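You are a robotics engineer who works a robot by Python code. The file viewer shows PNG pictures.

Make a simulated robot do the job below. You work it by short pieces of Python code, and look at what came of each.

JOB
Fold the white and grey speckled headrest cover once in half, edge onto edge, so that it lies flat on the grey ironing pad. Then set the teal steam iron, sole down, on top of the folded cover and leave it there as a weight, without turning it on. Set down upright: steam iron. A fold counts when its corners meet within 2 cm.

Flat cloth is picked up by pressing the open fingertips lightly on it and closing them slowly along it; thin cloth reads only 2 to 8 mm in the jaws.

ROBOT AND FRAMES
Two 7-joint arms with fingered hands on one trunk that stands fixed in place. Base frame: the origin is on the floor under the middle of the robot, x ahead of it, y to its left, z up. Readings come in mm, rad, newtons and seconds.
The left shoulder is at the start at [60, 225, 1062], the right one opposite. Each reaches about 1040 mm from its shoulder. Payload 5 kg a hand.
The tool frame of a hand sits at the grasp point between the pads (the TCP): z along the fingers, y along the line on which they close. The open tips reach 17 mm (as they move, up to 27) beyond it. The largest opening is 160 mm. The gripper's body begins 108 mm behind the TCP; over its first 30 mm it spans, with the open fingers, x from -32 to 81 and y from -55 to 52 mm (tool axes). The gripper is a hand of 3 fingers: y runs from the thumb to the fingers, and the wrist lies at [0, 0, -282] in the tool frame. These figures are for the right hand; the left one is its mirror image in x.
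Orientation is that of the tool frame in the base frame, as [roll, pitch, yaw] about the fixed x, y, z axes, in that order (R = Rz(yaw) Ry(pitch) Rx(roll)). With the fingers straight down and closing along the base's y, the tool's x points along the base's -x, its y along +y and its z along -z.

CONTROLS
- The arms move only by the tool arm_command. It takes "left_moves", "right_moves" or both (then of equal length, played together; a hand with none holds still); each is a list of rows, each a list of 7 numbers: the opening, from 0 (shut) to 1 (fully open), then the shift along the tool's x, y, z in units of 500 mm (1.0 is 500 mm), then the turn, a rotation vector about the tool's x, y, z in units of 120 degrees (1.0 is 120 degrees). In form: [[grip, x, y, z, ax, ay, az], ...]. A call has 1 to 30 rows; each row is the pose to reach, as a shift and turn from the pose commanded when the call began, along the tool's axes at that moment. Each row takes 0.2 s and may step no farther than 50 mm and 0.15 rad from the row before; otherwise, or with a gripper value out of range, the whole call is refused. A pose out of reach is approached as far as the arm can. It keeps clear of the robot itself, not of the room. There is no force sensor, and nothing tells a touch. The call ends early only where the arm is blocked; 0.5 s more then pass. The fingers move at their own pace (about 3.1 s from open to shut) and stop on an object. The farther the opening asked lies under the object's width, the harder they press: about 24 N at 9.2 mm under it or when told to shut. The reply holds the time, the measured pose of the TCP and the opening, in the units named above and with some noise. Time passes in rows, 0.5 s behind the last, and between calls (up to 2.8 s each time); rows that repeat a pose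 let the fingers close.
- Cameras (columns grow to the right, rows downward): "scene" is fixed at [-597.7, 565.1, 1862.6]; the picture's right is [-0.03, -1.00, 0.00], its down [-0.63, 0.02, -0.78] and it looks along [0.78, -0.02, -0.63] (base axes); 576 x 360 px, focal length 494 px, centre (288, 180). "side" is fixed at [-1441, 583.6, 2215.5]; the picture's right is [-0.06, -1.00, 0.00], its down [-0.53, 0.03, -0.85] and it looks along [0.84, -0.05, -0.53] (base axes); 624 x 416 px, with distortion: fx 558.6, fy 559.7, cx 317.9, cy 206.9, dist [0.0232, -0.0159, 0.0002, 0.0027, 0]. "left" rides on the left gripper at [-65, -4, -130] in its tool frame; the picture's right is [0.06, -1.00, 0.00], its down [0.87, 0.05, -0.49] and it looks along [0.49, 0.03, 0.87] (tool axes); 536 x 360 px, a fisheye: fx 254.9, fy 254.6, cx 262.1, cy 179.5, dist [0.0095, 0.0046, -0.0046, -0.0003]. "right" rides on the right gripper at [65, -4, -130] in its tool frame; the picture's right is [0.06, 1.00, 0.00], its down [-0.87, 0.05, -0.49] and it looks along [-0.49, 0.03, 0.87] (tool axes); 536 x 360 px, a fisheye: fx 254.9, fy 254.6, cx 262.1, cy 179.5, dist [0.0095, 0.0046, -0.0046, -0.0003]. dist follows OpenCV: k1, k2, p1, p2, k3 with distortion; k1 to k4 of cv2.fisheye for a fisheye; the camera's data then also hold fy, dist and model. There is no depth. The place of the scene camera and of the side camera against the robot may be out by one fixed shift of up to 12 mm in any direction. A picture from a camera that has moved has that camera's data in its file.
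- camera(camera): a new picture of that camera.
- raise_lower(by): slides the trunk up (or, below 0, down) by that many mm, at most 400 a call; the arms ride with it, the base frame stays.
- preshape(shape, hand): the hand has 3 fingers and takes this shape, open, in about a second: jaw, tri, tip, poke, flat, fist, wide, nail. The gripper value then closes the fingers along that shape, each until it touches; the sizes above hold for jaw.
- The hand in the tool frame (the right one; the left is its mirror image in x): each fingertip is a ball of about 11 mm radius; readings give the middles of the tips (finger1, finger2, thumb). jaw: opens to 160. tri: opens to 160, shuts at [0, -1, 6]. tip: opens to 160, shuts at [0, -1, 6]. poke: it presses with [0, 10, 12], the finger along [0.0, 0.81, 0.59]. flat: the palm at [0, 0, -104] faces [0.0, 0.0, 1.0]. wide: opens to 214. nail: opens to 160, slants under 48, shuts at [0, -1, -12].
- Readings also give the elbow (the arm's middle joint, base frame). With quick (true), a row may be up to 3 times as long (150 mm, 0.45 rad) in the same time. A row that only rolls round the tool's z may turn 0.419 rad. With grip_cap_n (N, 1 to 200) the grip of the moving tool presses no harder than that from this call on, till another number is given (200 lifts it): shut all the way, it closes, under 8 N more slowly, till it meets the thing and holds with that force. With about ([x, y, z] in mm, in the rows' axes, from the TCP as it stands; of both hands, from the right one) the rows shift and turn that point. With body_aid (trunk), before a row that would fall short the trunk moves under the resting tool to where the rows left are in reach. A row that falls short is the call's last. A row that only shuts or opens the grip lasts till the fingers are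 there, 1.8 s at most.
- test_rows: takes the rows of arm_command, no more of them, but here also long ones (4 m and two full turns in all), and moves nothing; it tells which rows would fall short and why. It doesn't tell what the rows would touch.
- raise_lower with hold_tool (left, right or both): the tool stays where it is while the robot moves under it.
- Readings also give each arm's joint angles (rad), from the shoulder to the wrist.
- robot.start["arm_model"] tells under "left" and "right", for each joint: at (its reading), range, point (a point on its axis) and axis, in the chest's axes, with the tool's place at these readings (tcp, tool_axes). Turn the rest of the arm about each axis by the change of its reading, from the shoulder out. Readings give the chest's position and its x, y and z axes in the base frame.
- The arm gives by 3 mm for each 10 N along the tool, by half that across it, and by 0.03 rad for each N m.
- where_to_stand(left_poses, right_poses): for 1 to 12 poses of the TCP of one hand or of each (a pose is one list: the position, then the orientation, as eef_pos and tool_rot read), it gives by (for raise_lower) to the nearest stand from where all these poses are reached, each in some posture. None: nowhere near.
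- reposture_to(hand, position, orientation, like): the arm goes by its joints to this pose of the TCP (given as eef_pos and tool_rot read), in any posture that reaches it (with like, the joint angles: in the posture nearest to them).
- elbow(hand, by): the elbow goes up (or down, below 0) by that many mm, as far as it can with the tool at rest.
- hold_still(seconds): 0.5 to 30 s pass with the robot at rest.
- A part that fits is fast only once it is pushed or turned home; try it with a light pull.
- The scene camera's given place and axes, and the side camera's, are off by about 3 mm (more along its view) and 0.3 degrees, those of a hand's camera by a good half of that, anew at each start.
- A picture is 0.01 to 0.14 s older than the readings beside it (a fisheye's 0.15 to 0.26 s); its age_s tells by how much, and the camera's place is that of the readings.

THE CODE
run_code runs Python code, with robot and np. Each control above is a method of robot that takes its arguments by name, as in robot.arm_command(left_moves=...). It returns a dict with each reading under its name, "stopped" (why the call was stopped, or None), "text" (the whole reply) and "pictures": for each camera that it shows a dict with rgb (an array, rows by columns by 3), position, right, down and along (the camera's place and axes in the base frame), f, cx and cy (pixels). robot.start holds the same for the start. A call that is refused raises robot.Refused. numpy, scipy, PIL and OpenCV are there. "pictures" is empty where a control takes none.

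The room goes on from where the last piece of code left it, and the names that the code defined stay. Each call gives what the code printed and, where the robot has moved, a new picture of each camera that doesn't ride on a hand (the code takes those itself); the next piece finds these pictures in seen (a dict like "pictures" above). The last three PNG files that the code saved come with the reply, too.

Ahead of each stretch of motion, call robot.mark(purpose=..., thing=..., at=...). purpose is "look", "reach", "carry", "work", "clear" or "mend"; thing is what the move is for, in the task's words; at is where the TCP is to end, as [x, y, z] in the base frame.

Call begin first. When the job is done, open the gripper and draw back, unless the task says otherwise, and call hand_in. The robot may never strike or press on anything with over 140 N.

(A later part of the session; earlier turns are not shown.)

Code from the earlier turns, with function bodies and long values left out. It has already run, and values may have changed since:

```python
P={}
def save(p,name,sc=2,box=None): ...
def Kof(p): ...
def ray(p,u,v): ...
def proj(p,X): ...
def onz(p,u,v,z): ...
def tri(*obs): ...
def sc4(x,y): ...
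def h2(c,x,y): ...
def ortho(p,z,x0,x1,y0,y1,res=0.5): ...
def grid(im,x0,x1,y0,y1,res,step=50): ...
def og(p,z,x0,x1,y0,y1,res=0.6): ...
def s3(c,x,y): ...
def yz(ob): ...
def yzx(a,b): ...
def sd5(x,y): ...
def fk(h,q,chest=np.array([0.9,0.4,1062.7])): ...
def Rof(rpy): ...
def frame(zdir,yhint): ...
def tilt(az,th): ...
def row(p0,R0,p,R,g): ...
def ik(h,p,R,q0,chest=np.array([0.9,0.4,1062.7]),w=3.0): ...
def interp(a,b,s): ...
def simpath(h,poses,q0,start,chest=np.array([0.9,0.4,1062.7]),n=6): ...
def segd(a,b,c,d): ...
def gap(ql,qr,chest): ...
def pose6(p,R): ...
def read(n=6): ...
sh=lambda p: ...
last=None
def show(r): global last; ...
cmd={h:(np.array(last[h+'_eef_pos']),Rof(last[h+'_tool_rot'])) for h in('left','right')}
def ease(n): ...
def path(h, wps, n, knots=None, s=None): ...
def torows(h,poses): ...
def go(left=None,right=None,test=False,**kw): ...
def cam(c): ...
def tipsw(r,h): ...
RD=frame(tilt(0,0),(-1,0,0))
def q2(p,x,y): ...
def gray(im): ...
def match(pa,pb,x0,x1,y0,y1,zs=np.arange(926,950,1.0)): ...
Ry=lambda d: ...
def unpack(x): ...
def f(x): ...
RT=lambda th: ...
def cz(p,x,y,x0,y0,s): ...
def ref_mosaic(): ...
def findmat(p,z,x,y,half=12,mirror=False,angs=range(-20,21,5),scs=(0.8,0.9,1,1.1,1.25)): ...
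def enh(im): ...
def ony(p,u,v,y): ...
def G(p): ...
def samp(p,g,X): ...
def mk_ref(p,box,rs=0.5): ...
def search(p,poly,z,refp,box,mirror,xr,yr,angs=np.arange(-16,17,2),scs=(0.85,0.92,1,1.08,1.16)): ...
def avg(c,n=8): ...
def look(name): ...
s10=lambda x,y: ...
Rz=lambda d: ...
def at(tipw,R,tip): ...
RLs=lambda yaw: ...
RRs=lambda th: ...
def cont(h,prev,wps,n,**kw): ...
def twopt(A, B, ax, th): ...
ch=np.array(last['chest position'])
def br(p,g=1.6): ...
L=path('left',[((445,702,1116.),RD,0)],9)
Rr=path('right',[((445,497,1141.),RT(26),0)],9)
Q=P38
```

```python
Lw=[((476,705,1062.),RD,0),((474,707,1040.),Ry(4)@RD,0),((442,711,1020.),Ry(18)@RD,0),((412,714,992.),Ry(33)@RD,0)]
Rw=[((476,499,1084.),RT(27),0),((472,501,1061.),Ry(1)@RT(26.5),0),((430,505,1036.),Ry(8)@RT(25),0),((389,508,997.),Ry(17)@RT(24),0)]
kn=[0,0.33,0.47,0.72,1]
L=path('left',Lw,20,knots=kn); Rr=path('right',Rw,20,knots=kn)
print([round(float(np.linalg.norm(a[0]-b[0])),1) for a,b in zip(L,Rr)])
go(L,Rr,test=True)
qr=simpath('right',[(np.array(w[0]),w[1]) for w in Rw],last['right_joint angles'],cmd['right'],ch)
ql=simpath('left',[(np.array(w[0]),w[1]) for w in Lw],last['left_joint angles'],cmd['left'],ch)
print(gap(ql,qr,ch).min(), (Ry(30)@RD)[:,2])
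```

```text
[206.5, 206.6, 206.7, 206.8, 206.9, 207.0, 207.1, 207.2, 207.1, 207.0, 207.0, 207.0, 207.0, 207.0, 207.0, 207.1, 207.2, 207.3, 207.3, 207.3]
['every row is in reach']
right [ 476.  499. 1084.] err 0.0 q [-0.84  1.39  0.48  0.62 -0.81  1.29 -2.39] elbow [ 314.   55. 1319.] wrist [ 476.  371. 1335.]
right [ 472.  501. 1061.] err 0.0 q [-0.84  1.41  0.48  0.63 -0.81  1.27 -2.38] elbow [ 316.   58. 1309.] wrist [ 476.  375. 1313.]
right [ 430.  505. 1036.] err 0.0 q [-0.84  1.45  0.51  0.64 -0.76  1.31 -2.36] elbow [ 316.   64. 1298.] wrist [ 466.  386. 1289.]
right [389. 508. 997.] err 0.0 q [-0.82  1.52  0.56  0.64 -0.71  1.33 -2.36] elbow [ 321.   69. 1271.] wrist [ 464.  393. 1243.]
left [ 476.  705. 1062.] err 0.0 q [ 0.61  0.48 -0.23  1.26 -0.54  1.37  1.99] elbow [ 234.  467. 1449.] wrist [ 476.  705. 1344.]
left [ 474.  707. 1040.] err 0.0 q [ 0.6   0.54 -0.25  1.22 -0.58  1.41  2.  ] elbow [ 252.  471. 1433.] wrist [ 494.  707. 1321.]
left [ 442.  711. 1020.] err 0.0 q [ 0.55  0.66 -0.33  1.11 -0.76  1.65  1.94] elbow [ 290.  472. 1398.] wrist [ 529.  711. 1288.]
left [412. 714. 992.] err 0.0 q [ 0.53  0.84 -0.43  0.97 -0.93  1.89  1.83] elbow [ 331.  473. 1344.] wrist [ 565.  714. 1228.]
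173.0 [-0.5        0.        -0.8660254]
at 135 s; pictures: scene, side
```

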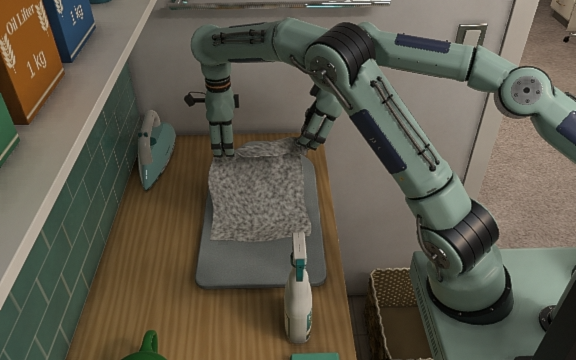

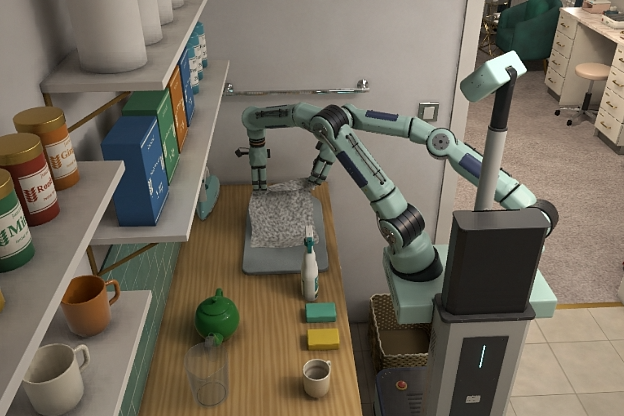

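```python
robot.mark(purpose='work',thing='headrest cover',at=[412,714,992])
r=go(L,Rr)
look('P39'); save(np.clip(P39['scene']['rgb']*1.5,0,255).astype(np.uint8),'a.png',10,(195,160,335,250))
```

```text
t 139.9 stopped None chest [-0.7, -0.4, 1177.1]
left [411.7, 712.3, 993.2] [2.57, 0.001, -1.567] gap 4.5 tips [[-14.9, 10.9, 4.5], [15.2, 10.9, 5.0], [0.1, -7.0, 2.1]] 
    q [0.531, 0.836, -0.419, 0.967, -0.937, 1.888, 1.831] elbow [330.1, 473.3, 1344.3]
right [389.2, 507.4, 996.3] [2.821, 0.402, -1.697] gap 6.7 tips [[15.2, 9.3, 4.1], [-14.3, 11.1, 5.0], [0.0, -10.2, 2.0]] 
    q [-0.82, 1.513, 0.55, 0.651, -0.691, 1.325, -2.36] elbow [317.6, 67.8, 1272.3]
["left joints allow a turn about the tool's z of: [4.887, -1.222]", "right joints allow a turn about the tool's z of: [5.76, -0.698]"]
   left meas-cmd [-0.3 -1.7  1.2] [ 0.001 -0.004  0.004]
   right meas-cmd [ 0.2 -0.6 -0.7] [ 0.002 -0.002  0.002]
at 140 s; pictures: scene, side, l.png, r.png, a.png
```

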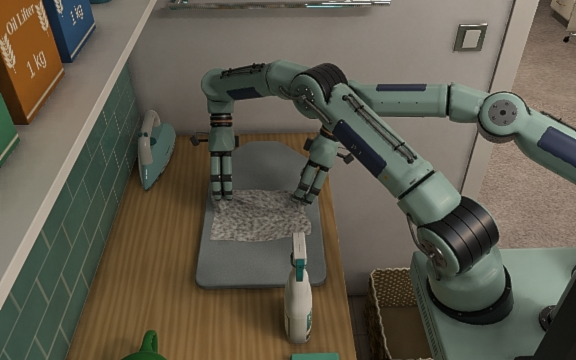

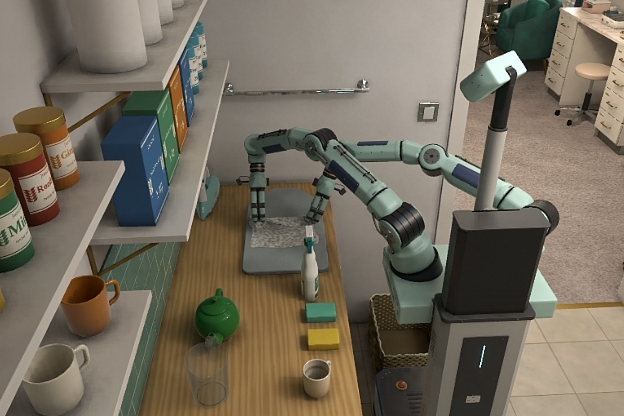

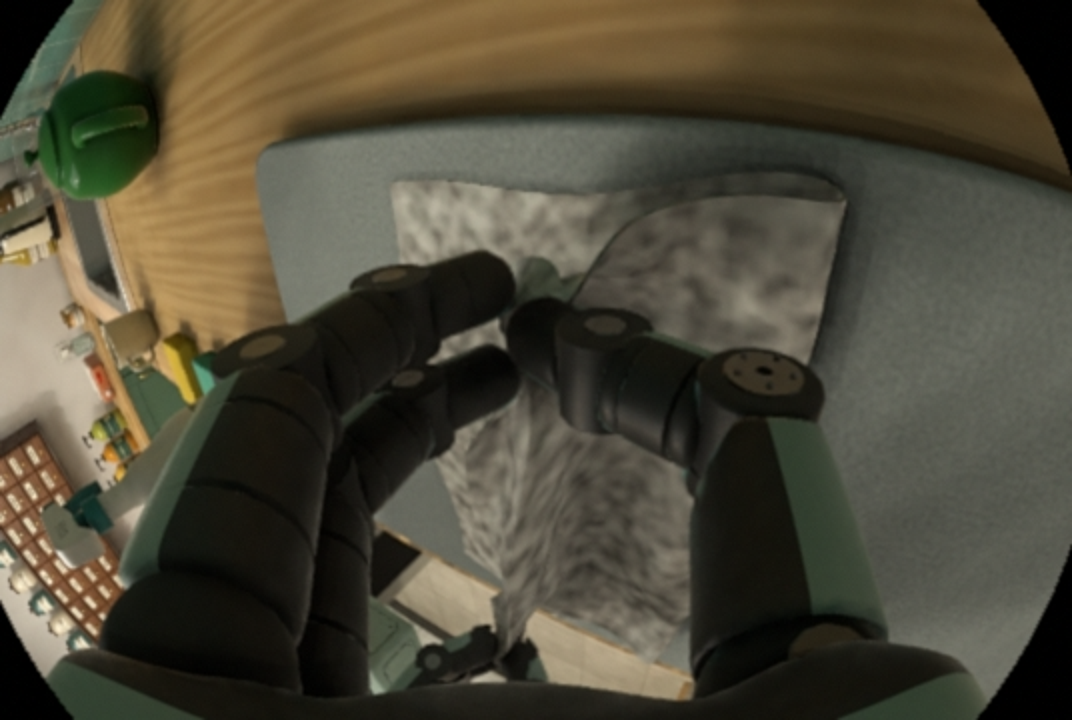

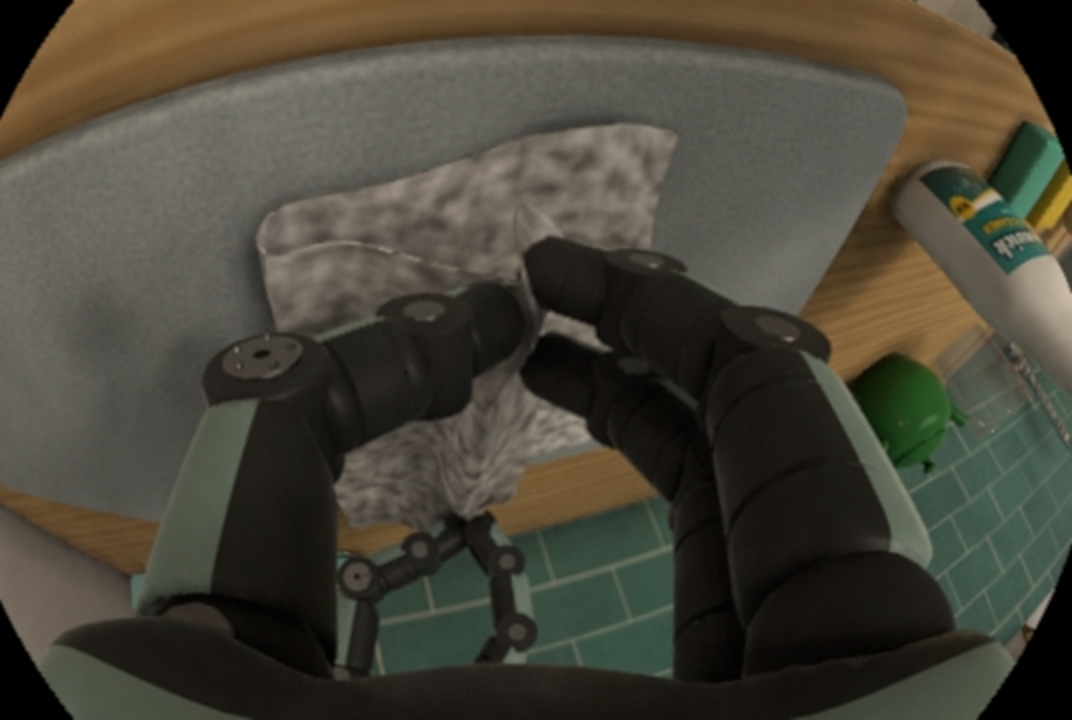

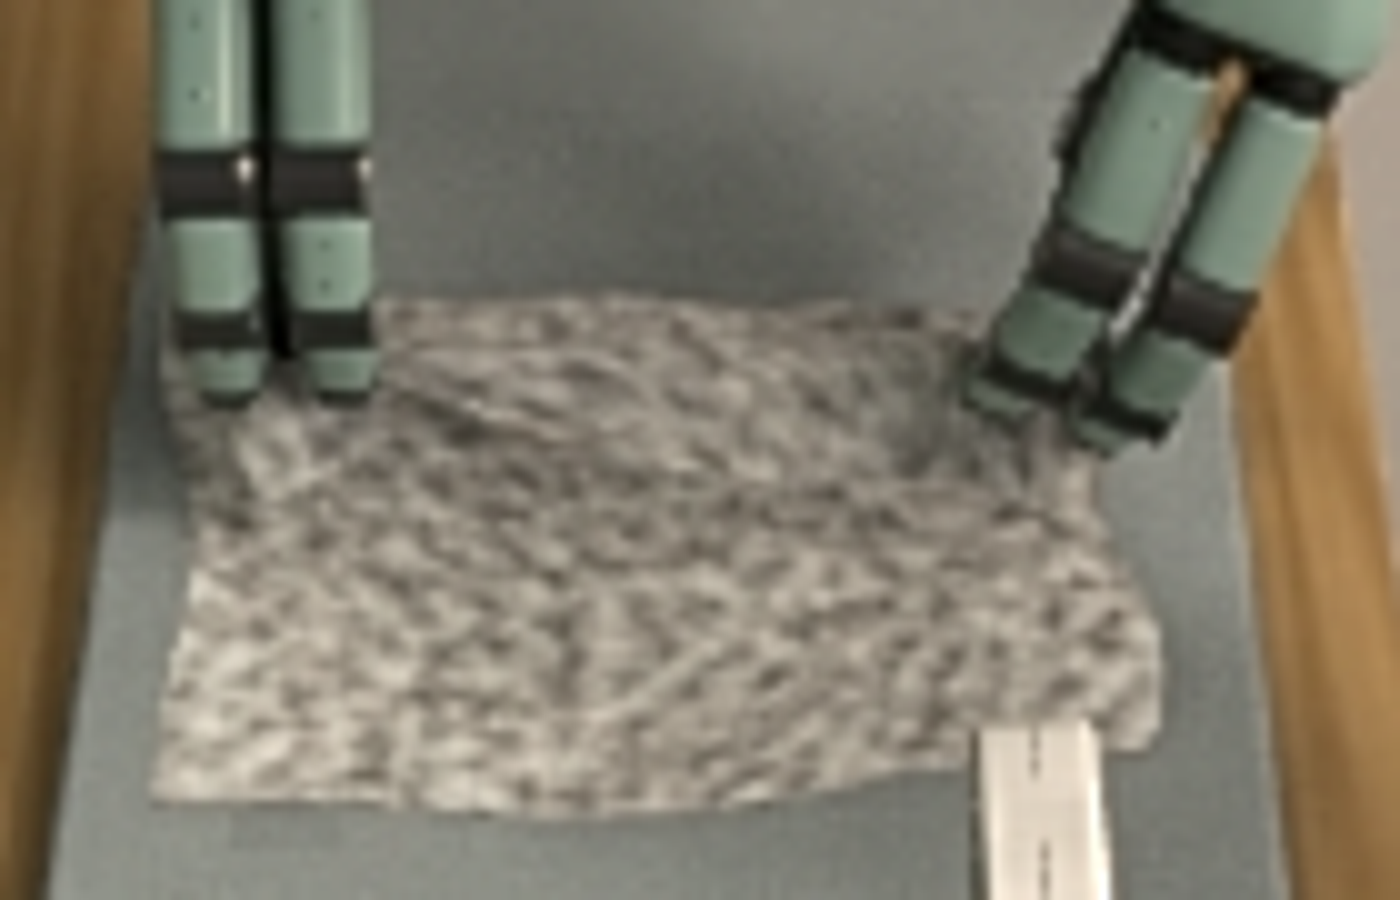

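```python
Q=P39
print('BL',onz(*q2(Q['left'],391,183),932.5),'BR',onz(*q2(Q['right'],677,134),932.5))
for z in (933,940,947,954):
    print(z,'crease L',onz(*q2(Q['left'],846,200),z).round(1),'R',onz(*q2(Q['right'],257,235),z).round(1))
print('creaseR tri',tri(q2(Q['right'],257,240),q2(Q['left'],655,660)))
print('creaseL tri',tri(q2(Q['left'],846,200),q2(Q['right'],350,527)))
Ql=avg('left'); Qr=avg('right')
save(br(Ql,1.3),'l.png',5,(180,70,440,350)); save(br(Qr,1.3),'r.png',5,(110,50,350,300))
```

```text
BL [299.55381028 742.69012781 932.5       ] BR [311.25394215 482.09378257 932.5       ]
933 crease L [493.2 751.1 933. ] R [470.5 503.9 933. ]
940 crease L [492.9 752.2 940. ] R [468.1 498.9 940. ]
947 crease L [492.6 753.4 947. ] R [465.7 493.8 947. ]
954 crease L [492.3 754.5 954. ] R [463.4 488.7 954. ]
creaseR tri (array([463.4, 492.6, 951.5]), [1.4, 1.4])
creaseL tri (array([493.5, 754.1, 952.5]), [1.1, 1.1])
at 140 s; pictures: l.png, r.png
```

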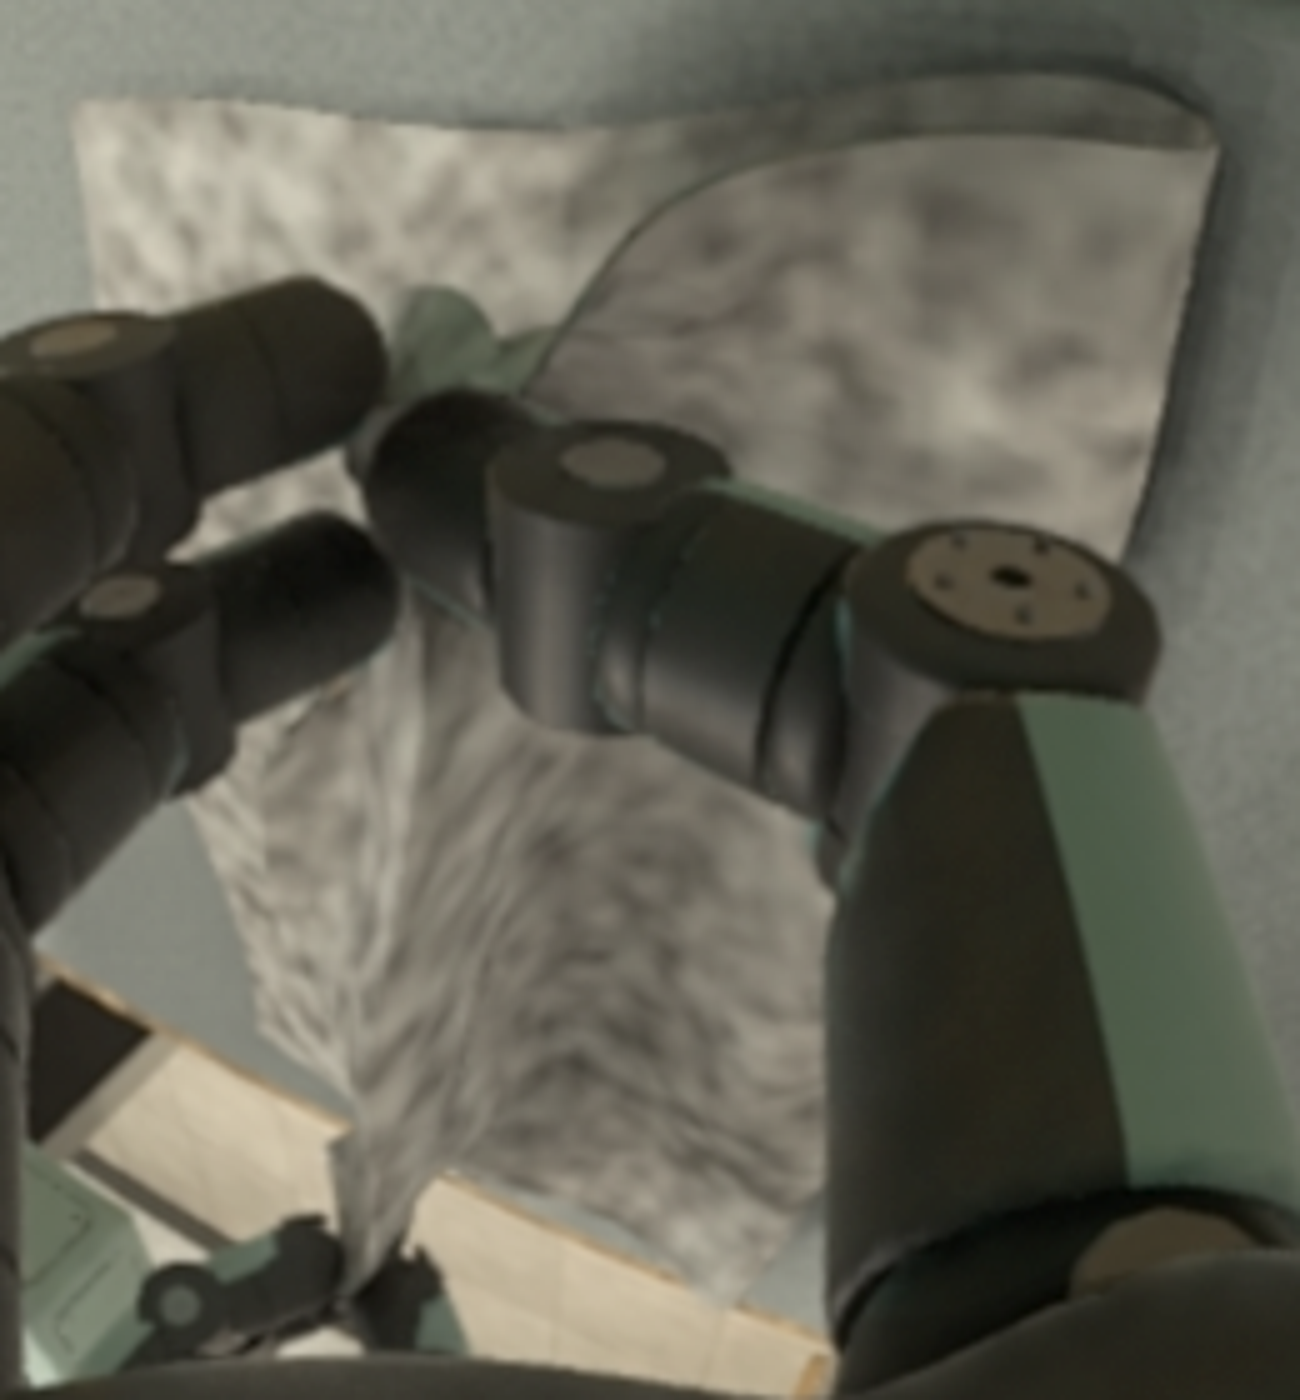

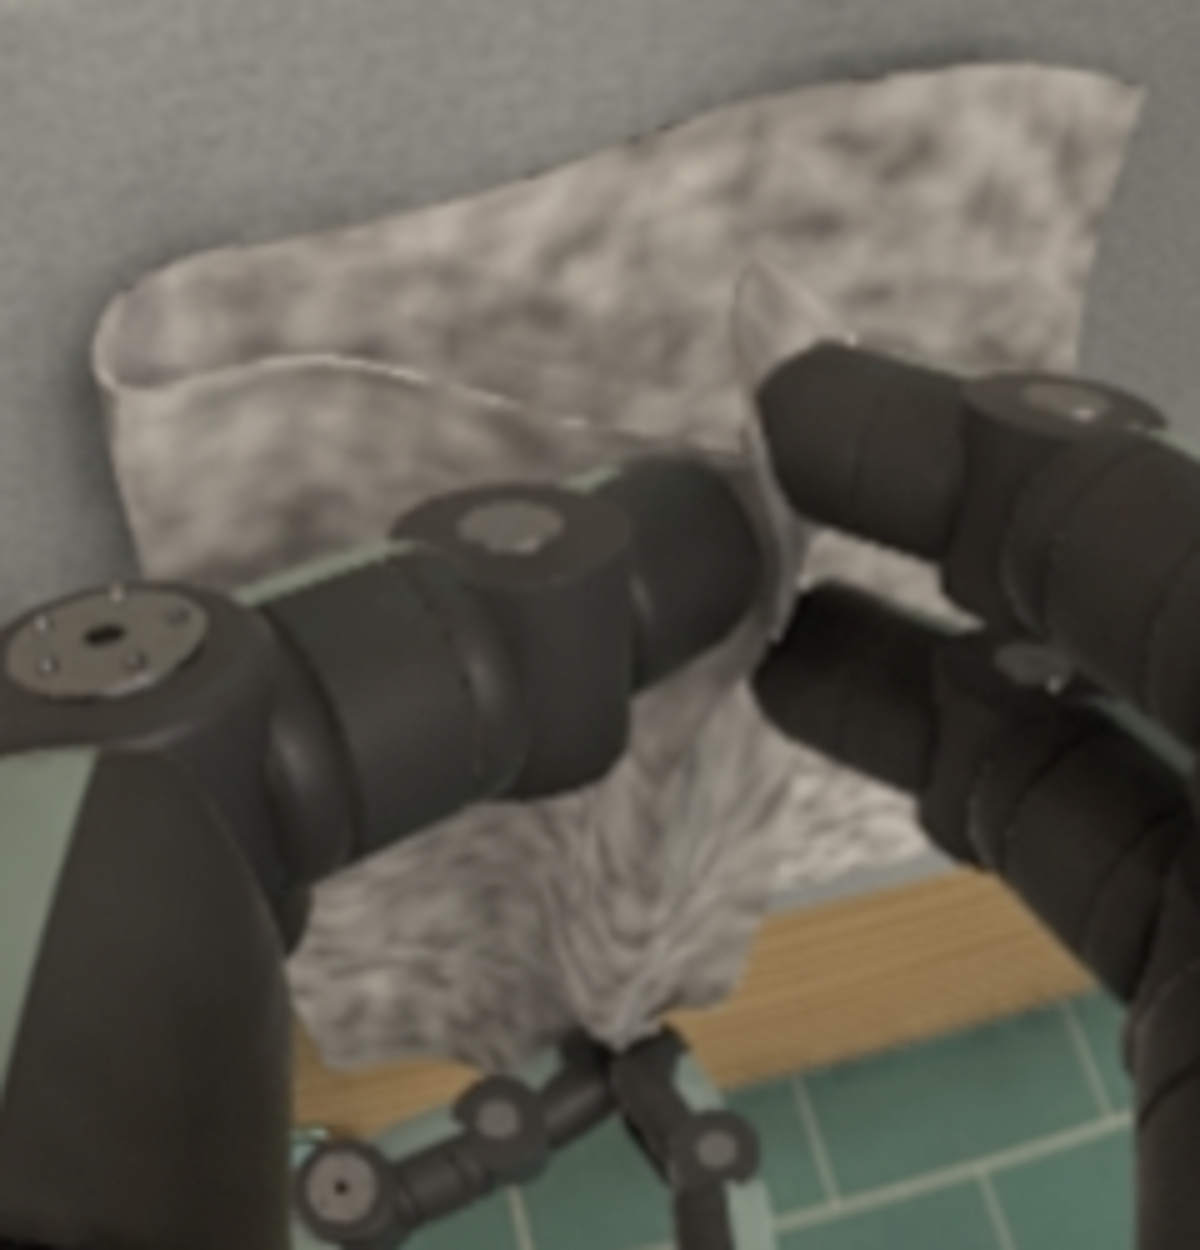

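```python
Q=P39
for x,y in((165,300),(380,300),(500,300),(620,291),(700,298),(800,303),(900,303),(985,312)):
    print([onz(*cz(Q['scene'],x,y,195,160,10),z).round()[:2].tolist() for z in(945,955)])
save(og(Ql,950,280,540,430,780,0.4),'l.png',1); save(og(Qr,950,280,540,430,780,0.4),'r.png',1)
```

```text
[[492.0, 754.0], [480.0, 752.0]]
[[490.0, 693.0], [478.0, 691.0]]
[[489.0, 658.0], [477.0, 657.0]]
[[492.0, 624.0], [480.0, 623.0]]
[[488.0, 601.0], [476.0, 600.0]]
[[485.0, 572.0], [473.0, 572.0]]
[[484.0, 543.0], [473.0, 544.0]]
[[480.0, 519.0], [468.0, 520.0]]
at 140 s; pictures: l.png, r.png
```

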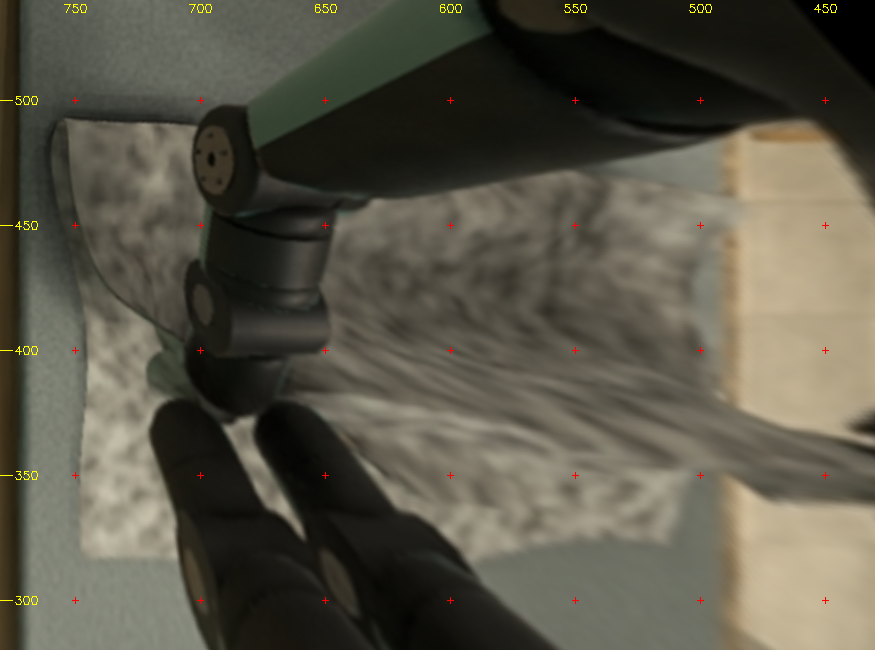

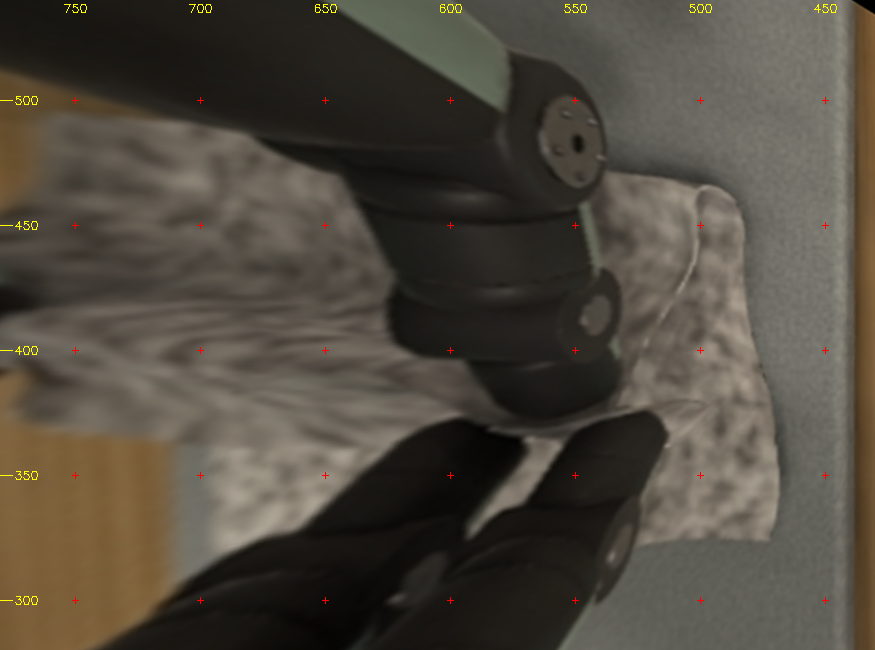

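```python
def dens(pts,n=20):
    pts=np.array(pts,float); t=np.linspace(0,len(pts)-1,n*(len(pts)-1)+1)
    return np.stack([np.interp(t,np.arange(len(pts)),pts[:,k]) for k in(0,1)],1)
def curve(A,apts,B,bpts):
    out=[]
    for a in apts:
        best=min((tri(A(*a),B(*b)) for b in dens(bpts,10)),key=lambda r:r[1][0]); out.append(best[0]); print(a,best)
    o=np.array(out); print('len',np.linalg.norm(np.diff(o,axis=0),axis=1).sum().round(1))
A=lambda x,y: cz(Qr,x,y,110,50,5); B=lambda x,y: cz(Ql,x,y,180,70,5)
curve(A,[(115,385),(200,378),(320,355),(420,378),(520,408),(620,432),(740,450)],B,[(740,1308),(600,1215),(520,1185),(445,1170),(415,1210),(385,1260),(350,1290)])
curve(B,[(1212,148),(1000,133),(850,142),(740,162),(650,220),(580,310),(530,385)],A,[(330,1068),(400,1062),(470,1072),(500,1080),(560,1045)])
print('NR corner',tri(A(850,335),B(328,1148)),tri(A(752,260),B(328,1148)))
```

```text
(115, 385) (array([463.2, 496.4, 954.6]), [0.4, 0.4])
(200, 378) (array([451.9, 499.1, 953.4]), [0.1, 0.1])
(320, 355) (array([436. , 501.1, 951. ]), [0.2, 0.2])
(420, 378) (array([424.1, 507.2, 951.8]), [0.4, 0.4])
(520, 408) (array([411.2, 512.3, 955.5]), [0.3, 0.3])
(620, 432) (array([397.8, 515.6, 960.1]), [0.3, 0.3])
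(740, 450) (array([385.9, 506.1, 976. ]), [0.0, 0.0])
len 92.2
(1212, 148) (array([491.7, 754.6, 952.4]), [0.4, 0.4])
(1000, 133) (array([468.2, 753. , 956.1]), [0.2, 0.2])
(850, 142) (array([453.2, 750.8, 962.1]), [0.5, 0.5])
(740, 162) (array([441.6, 748.1, 967. ]), [0.0, 0.0])
(650, 220) (array([430.1, 739.7, 965.7]), [0.2, 0.2])
(580, 310) (array([423.3, 728.2, 968.2]), [0.9, 0.9])
(530, 385) (array([421.1, 719.2, 972.4]), [3.2, 3.2])
len 91.1
NR corner (array([361.6, 504.1, 963.6]), [6.0, 6.0]) (array([366.4, 497.7, 958.4]), [13.8, 13.8])
at 140 s; pictures: none, as the robot has not moved
```

```python
Lw=[((430,711,1022.),Ry(22)@RD,0),((460,706,1040.),Ry(10)@RD,0)]
Rw=[((435,505,1032.),Ry(7)@RT(25),0),((492,502,1036.),RT(28),0)]
kn=[0,0.48,1]
L=path('left',Lw,11,knots=kn); Rr=path('right',Rw,11,knots=kn)
print([round(float(np.linalg.norm(a[0]-b[0])),1) for a,b in zip(L,Rr)])
if go(L,Rr,test=True):
    robot.mark(purpose='mend',thing='headrest cover',at=[492,502,1036])
    r=go(L,Rr)
    look('P40'); save(np.clip(P40['scene']['rgb']*1.5,0,255).astype(np.uint8),'a.png',10,(195,160,335,250))
```

```text
[207.3, 207.0, 206.8, 206.6, 206.4, 206.2, 206.2, 206.2, 206.4, 206.5, 206.5]
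['every row is in reach']
t 142.9 stopped None chest [-0.9, -0.3, 1177.1]
left [459.7, 706.3, 1039.8] [2.966, -0.001, -1.566] gap 4.5 tips [[-14.9, 10.9, 4.5], [15.2, 10.9, 5.0], [0.1, -7.0, 2.1]] 
    q [0.567, 0.583, -0.293, 1.164, -0.667, 1.539, 1.967] elbow [265.2, 467.7, 1425.7]
right [490.5, 503.1, 1036.7] [3.138, 0.488, -1.571] gap 6.7 tips [[15.2, 9.3, 4.1], [-14.3, 11.1, 5.0], [1.2, -9.2, 1.8]] 
    q [-0.813, 1.454, 0.473, 0.609, -0.775, 1.208, -2.407] elbow [324.8, 55.7, 1294.2]
["left joints allow a turn about the tool's z of: [5.061, -1.571]", "right joints allow a turn about the tool's z of: [5.76, -0.698]"]
   left meas-cmd [-0.3  0.3 -0.2] [-0.001  0.001  0.005]
   right meas-cmd [-1.5  1.1  0.7] [-0.001  0.003  0.001]
at 143 s; pictures: scene, side, l.png, r.png, a.png
```

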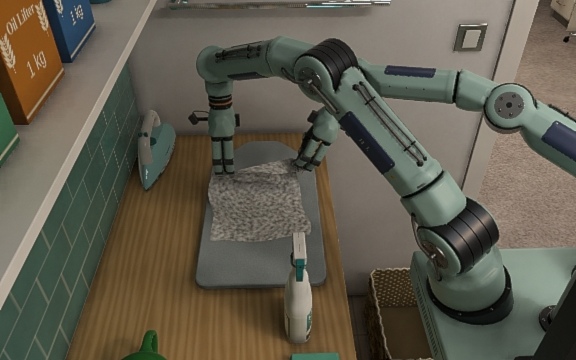

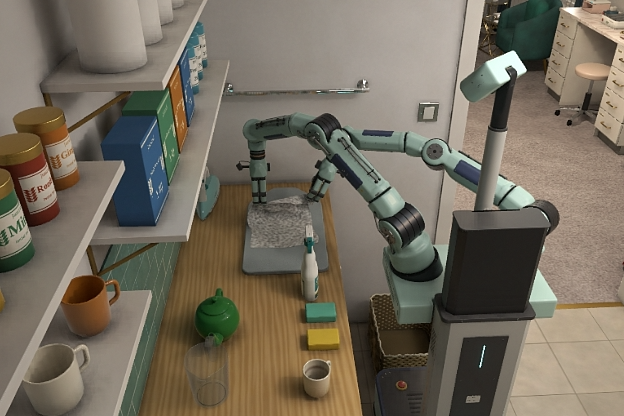

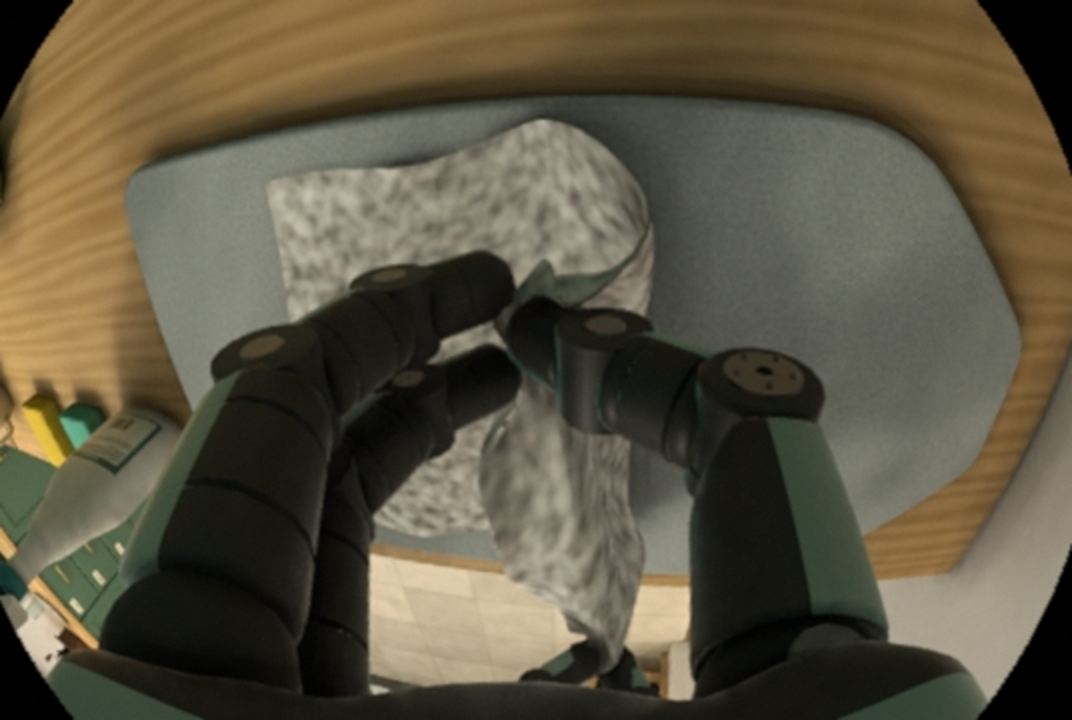

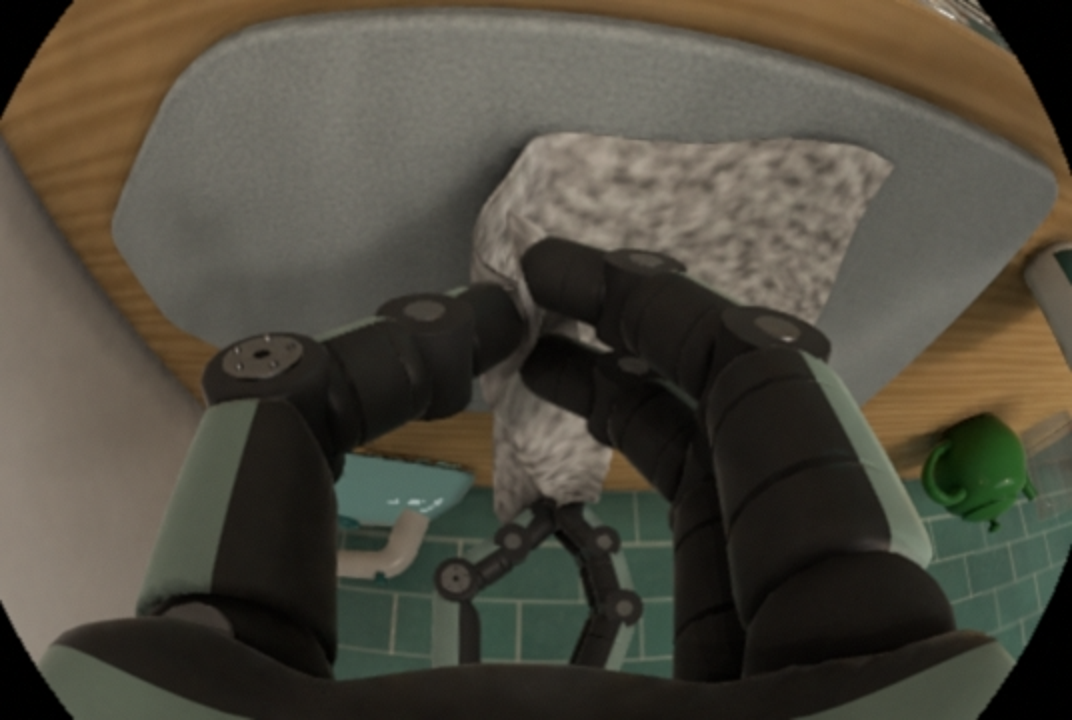

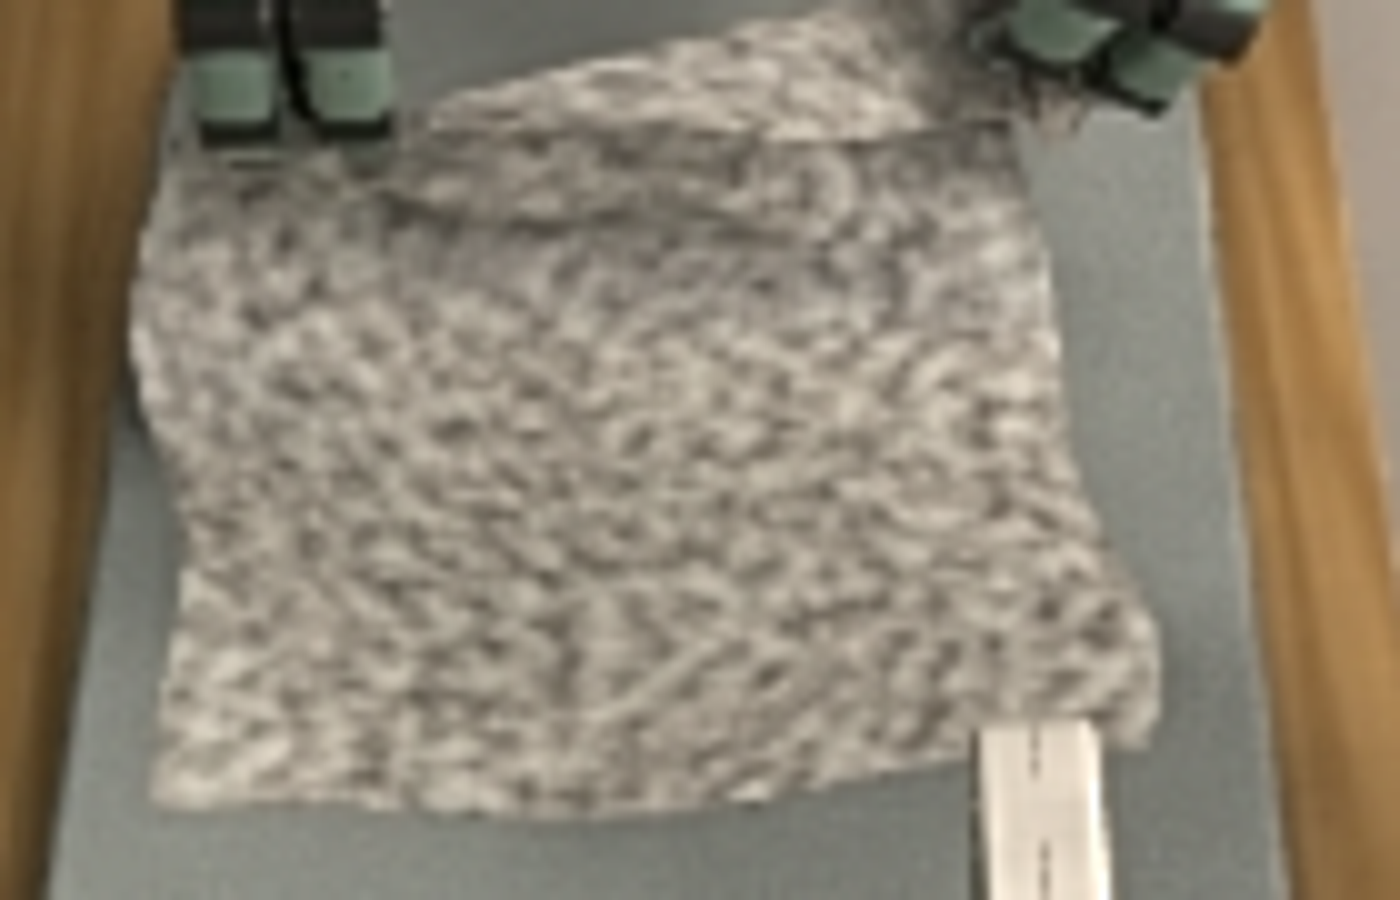

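```python
Q=P40
print('BL',onz(*q2(Q['left'],266,183),932.5),'BR',onz(*q2(Q['right'],893,167),932.5))
save(og(Q['left'],932.5,280,540,430,780,0.4),'l.png',1); save(og(Q['right'],932.5,280,540,430,780,0.4),'r.png',1)
Ql=avg('left'); save(br(Ql,1.4),'b.png',6,(220,50,350,355))
```

```text
BL [297.12244823 742.66374221 932.5       ] BR [312.59398311 484.24215255 932.5       ]
at 143 s; pictures: l.png, r.png, b.png
```

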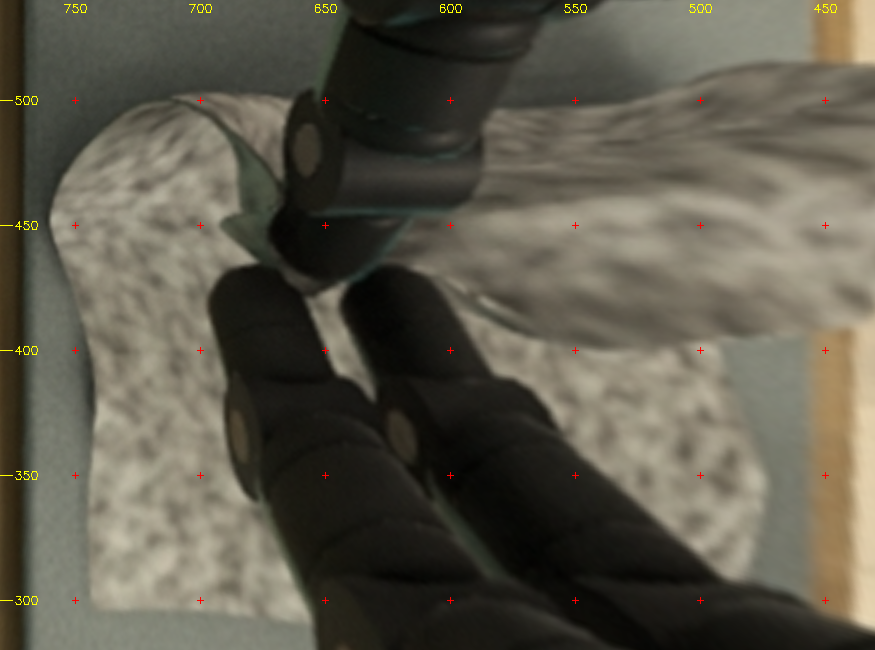

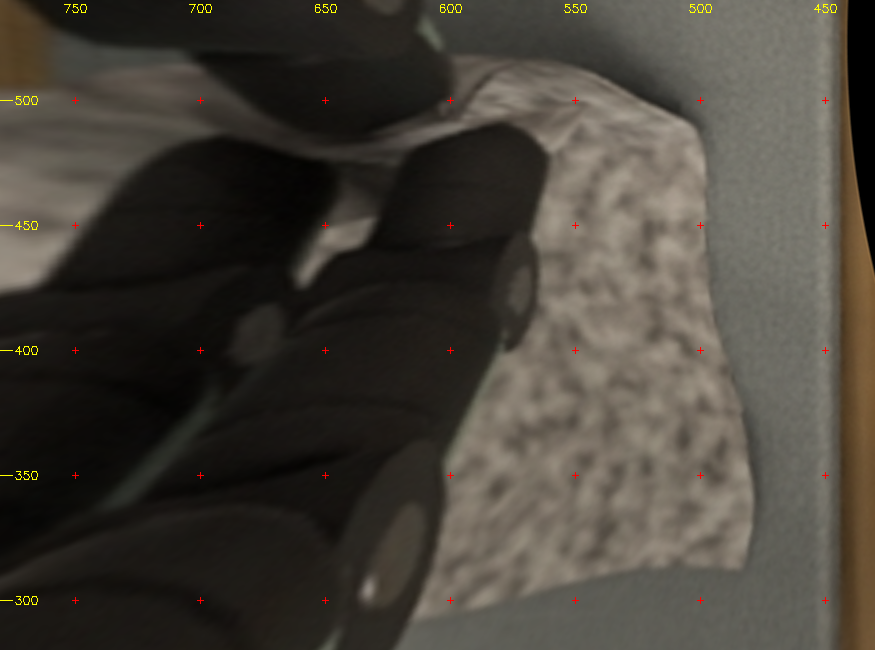

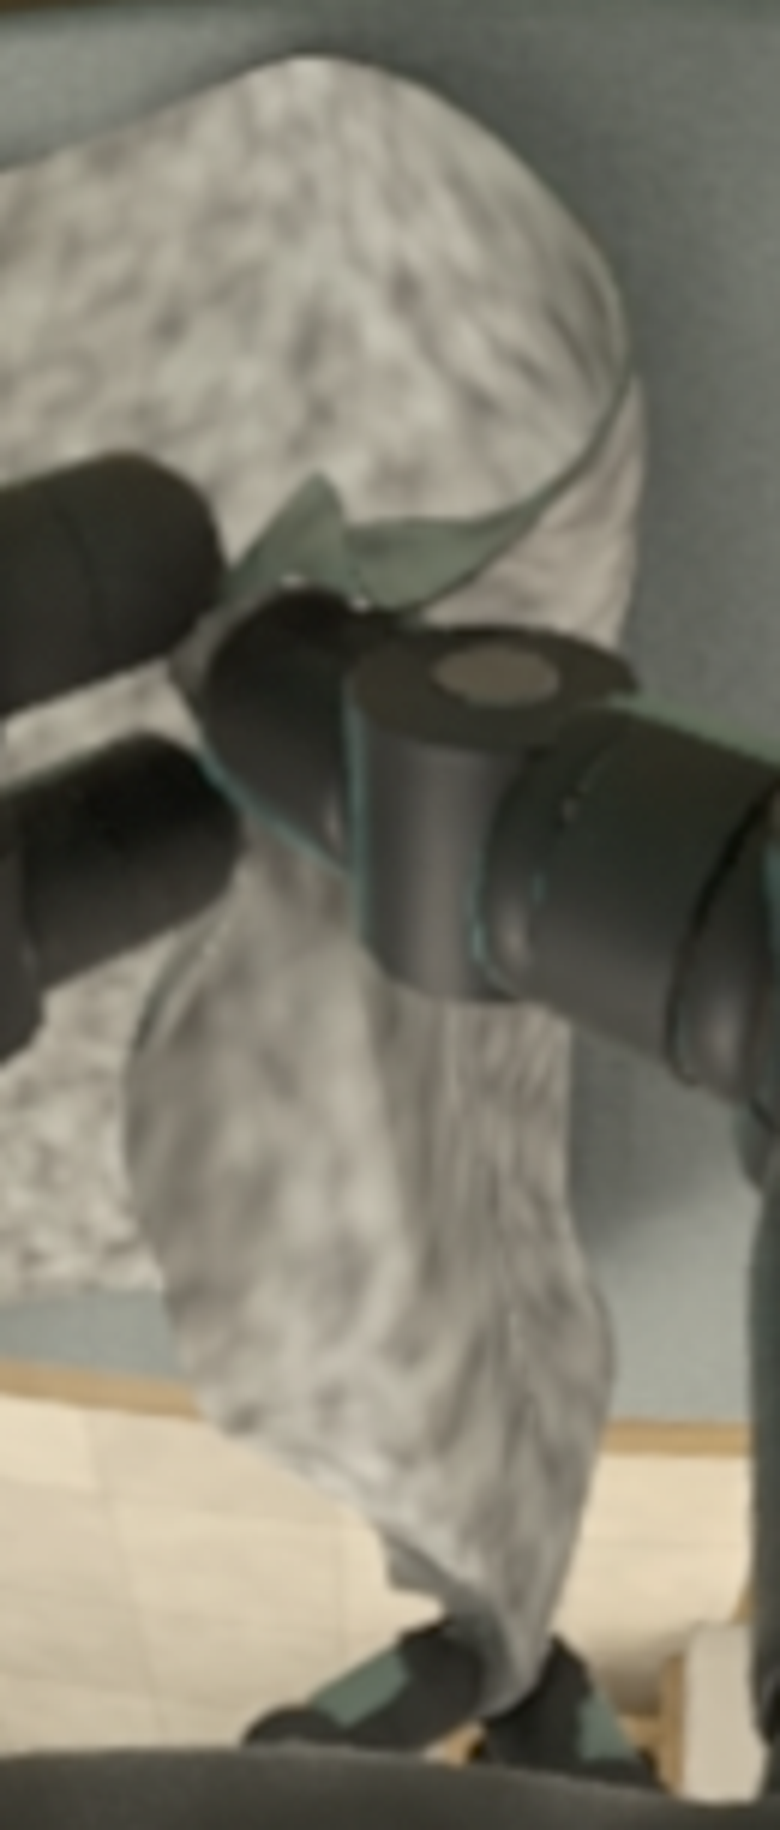

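```python
Lw=[((425,709,1024.),Ry(19)@RD,0),((386,712,996.),Ry(30)@RD,0)]
Rw=[((457,505,1014.),Ry(4)@RT(27),0),((418,508,992.),Ry(13)@RT(26),0)]
kn=[0,0.47,1]
L=path('left',Lw,12,knots=kn); Rr=path('right',Rw,12,knots=kn)
print([round(float(np.linalg.norm(a[0]-b[0])),1) for a,b in zip(L,Rr)])
if go(L,Rr,test=True):
    robot.mark(purpose='work',thing='headrest cover',at=[386,712,996])
    r=go(L,Rr)
    look('P41'); save(np.clip(P41['scene']['rgb']*1.5,0,255).astype(np.uint8),'a.png',10,(195,160,335,250))
```

```text
[206.5, 206.6, 206.6, 206.7, 206.7, 206.7, 206.7, 206.7, 206.6, 206.6, 206.5, 206.5]
['every row is in reach']
t 146.1 stopped None chest [-0.8, -0.2, 1177.2]
left [385.8, 712.2, 995.1] [2.624, -0.002, -1.572] gap 4.5 tips [[-14.9, 10.9, 4.5], [15.2, 10.9, 5.0], [0.1, -7.0, 2.1]] 
    q [0.545, 0.719, -0.389, 1.15, -0.885, 1.726, 1.918] elbow [301.4, 475.9, 1382.7]
right [417.4, 507.2, 991.4] [2.89, 0.444, -1.68] gap 6.7 tips [[15.2, 9.3, 4.1], [-14.3, 11.1, 5.0], [0.7, -10.0, 2.5]] 
    q [-0.798, 1.504, 0.532, 0.674, -0.691, 1.241, -2.361] elbow [328.5, 60.2, 1272.5]
["left joints allow a turn about the tool's z of: [5.061, -1.396]", "right joints allow a turn about the tool's z of: [5.76, -0.698]"]
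   left meas-cmd [-0.2  0.2 -0.9] [-0.002 -0.006 -0.001]
   right meas-cmd [-0.6 -0.8 -0.6] [ 0.003 -0.     0.   ]
at 146 s; pictures: scene, side, l.png, r.png, a.png
```

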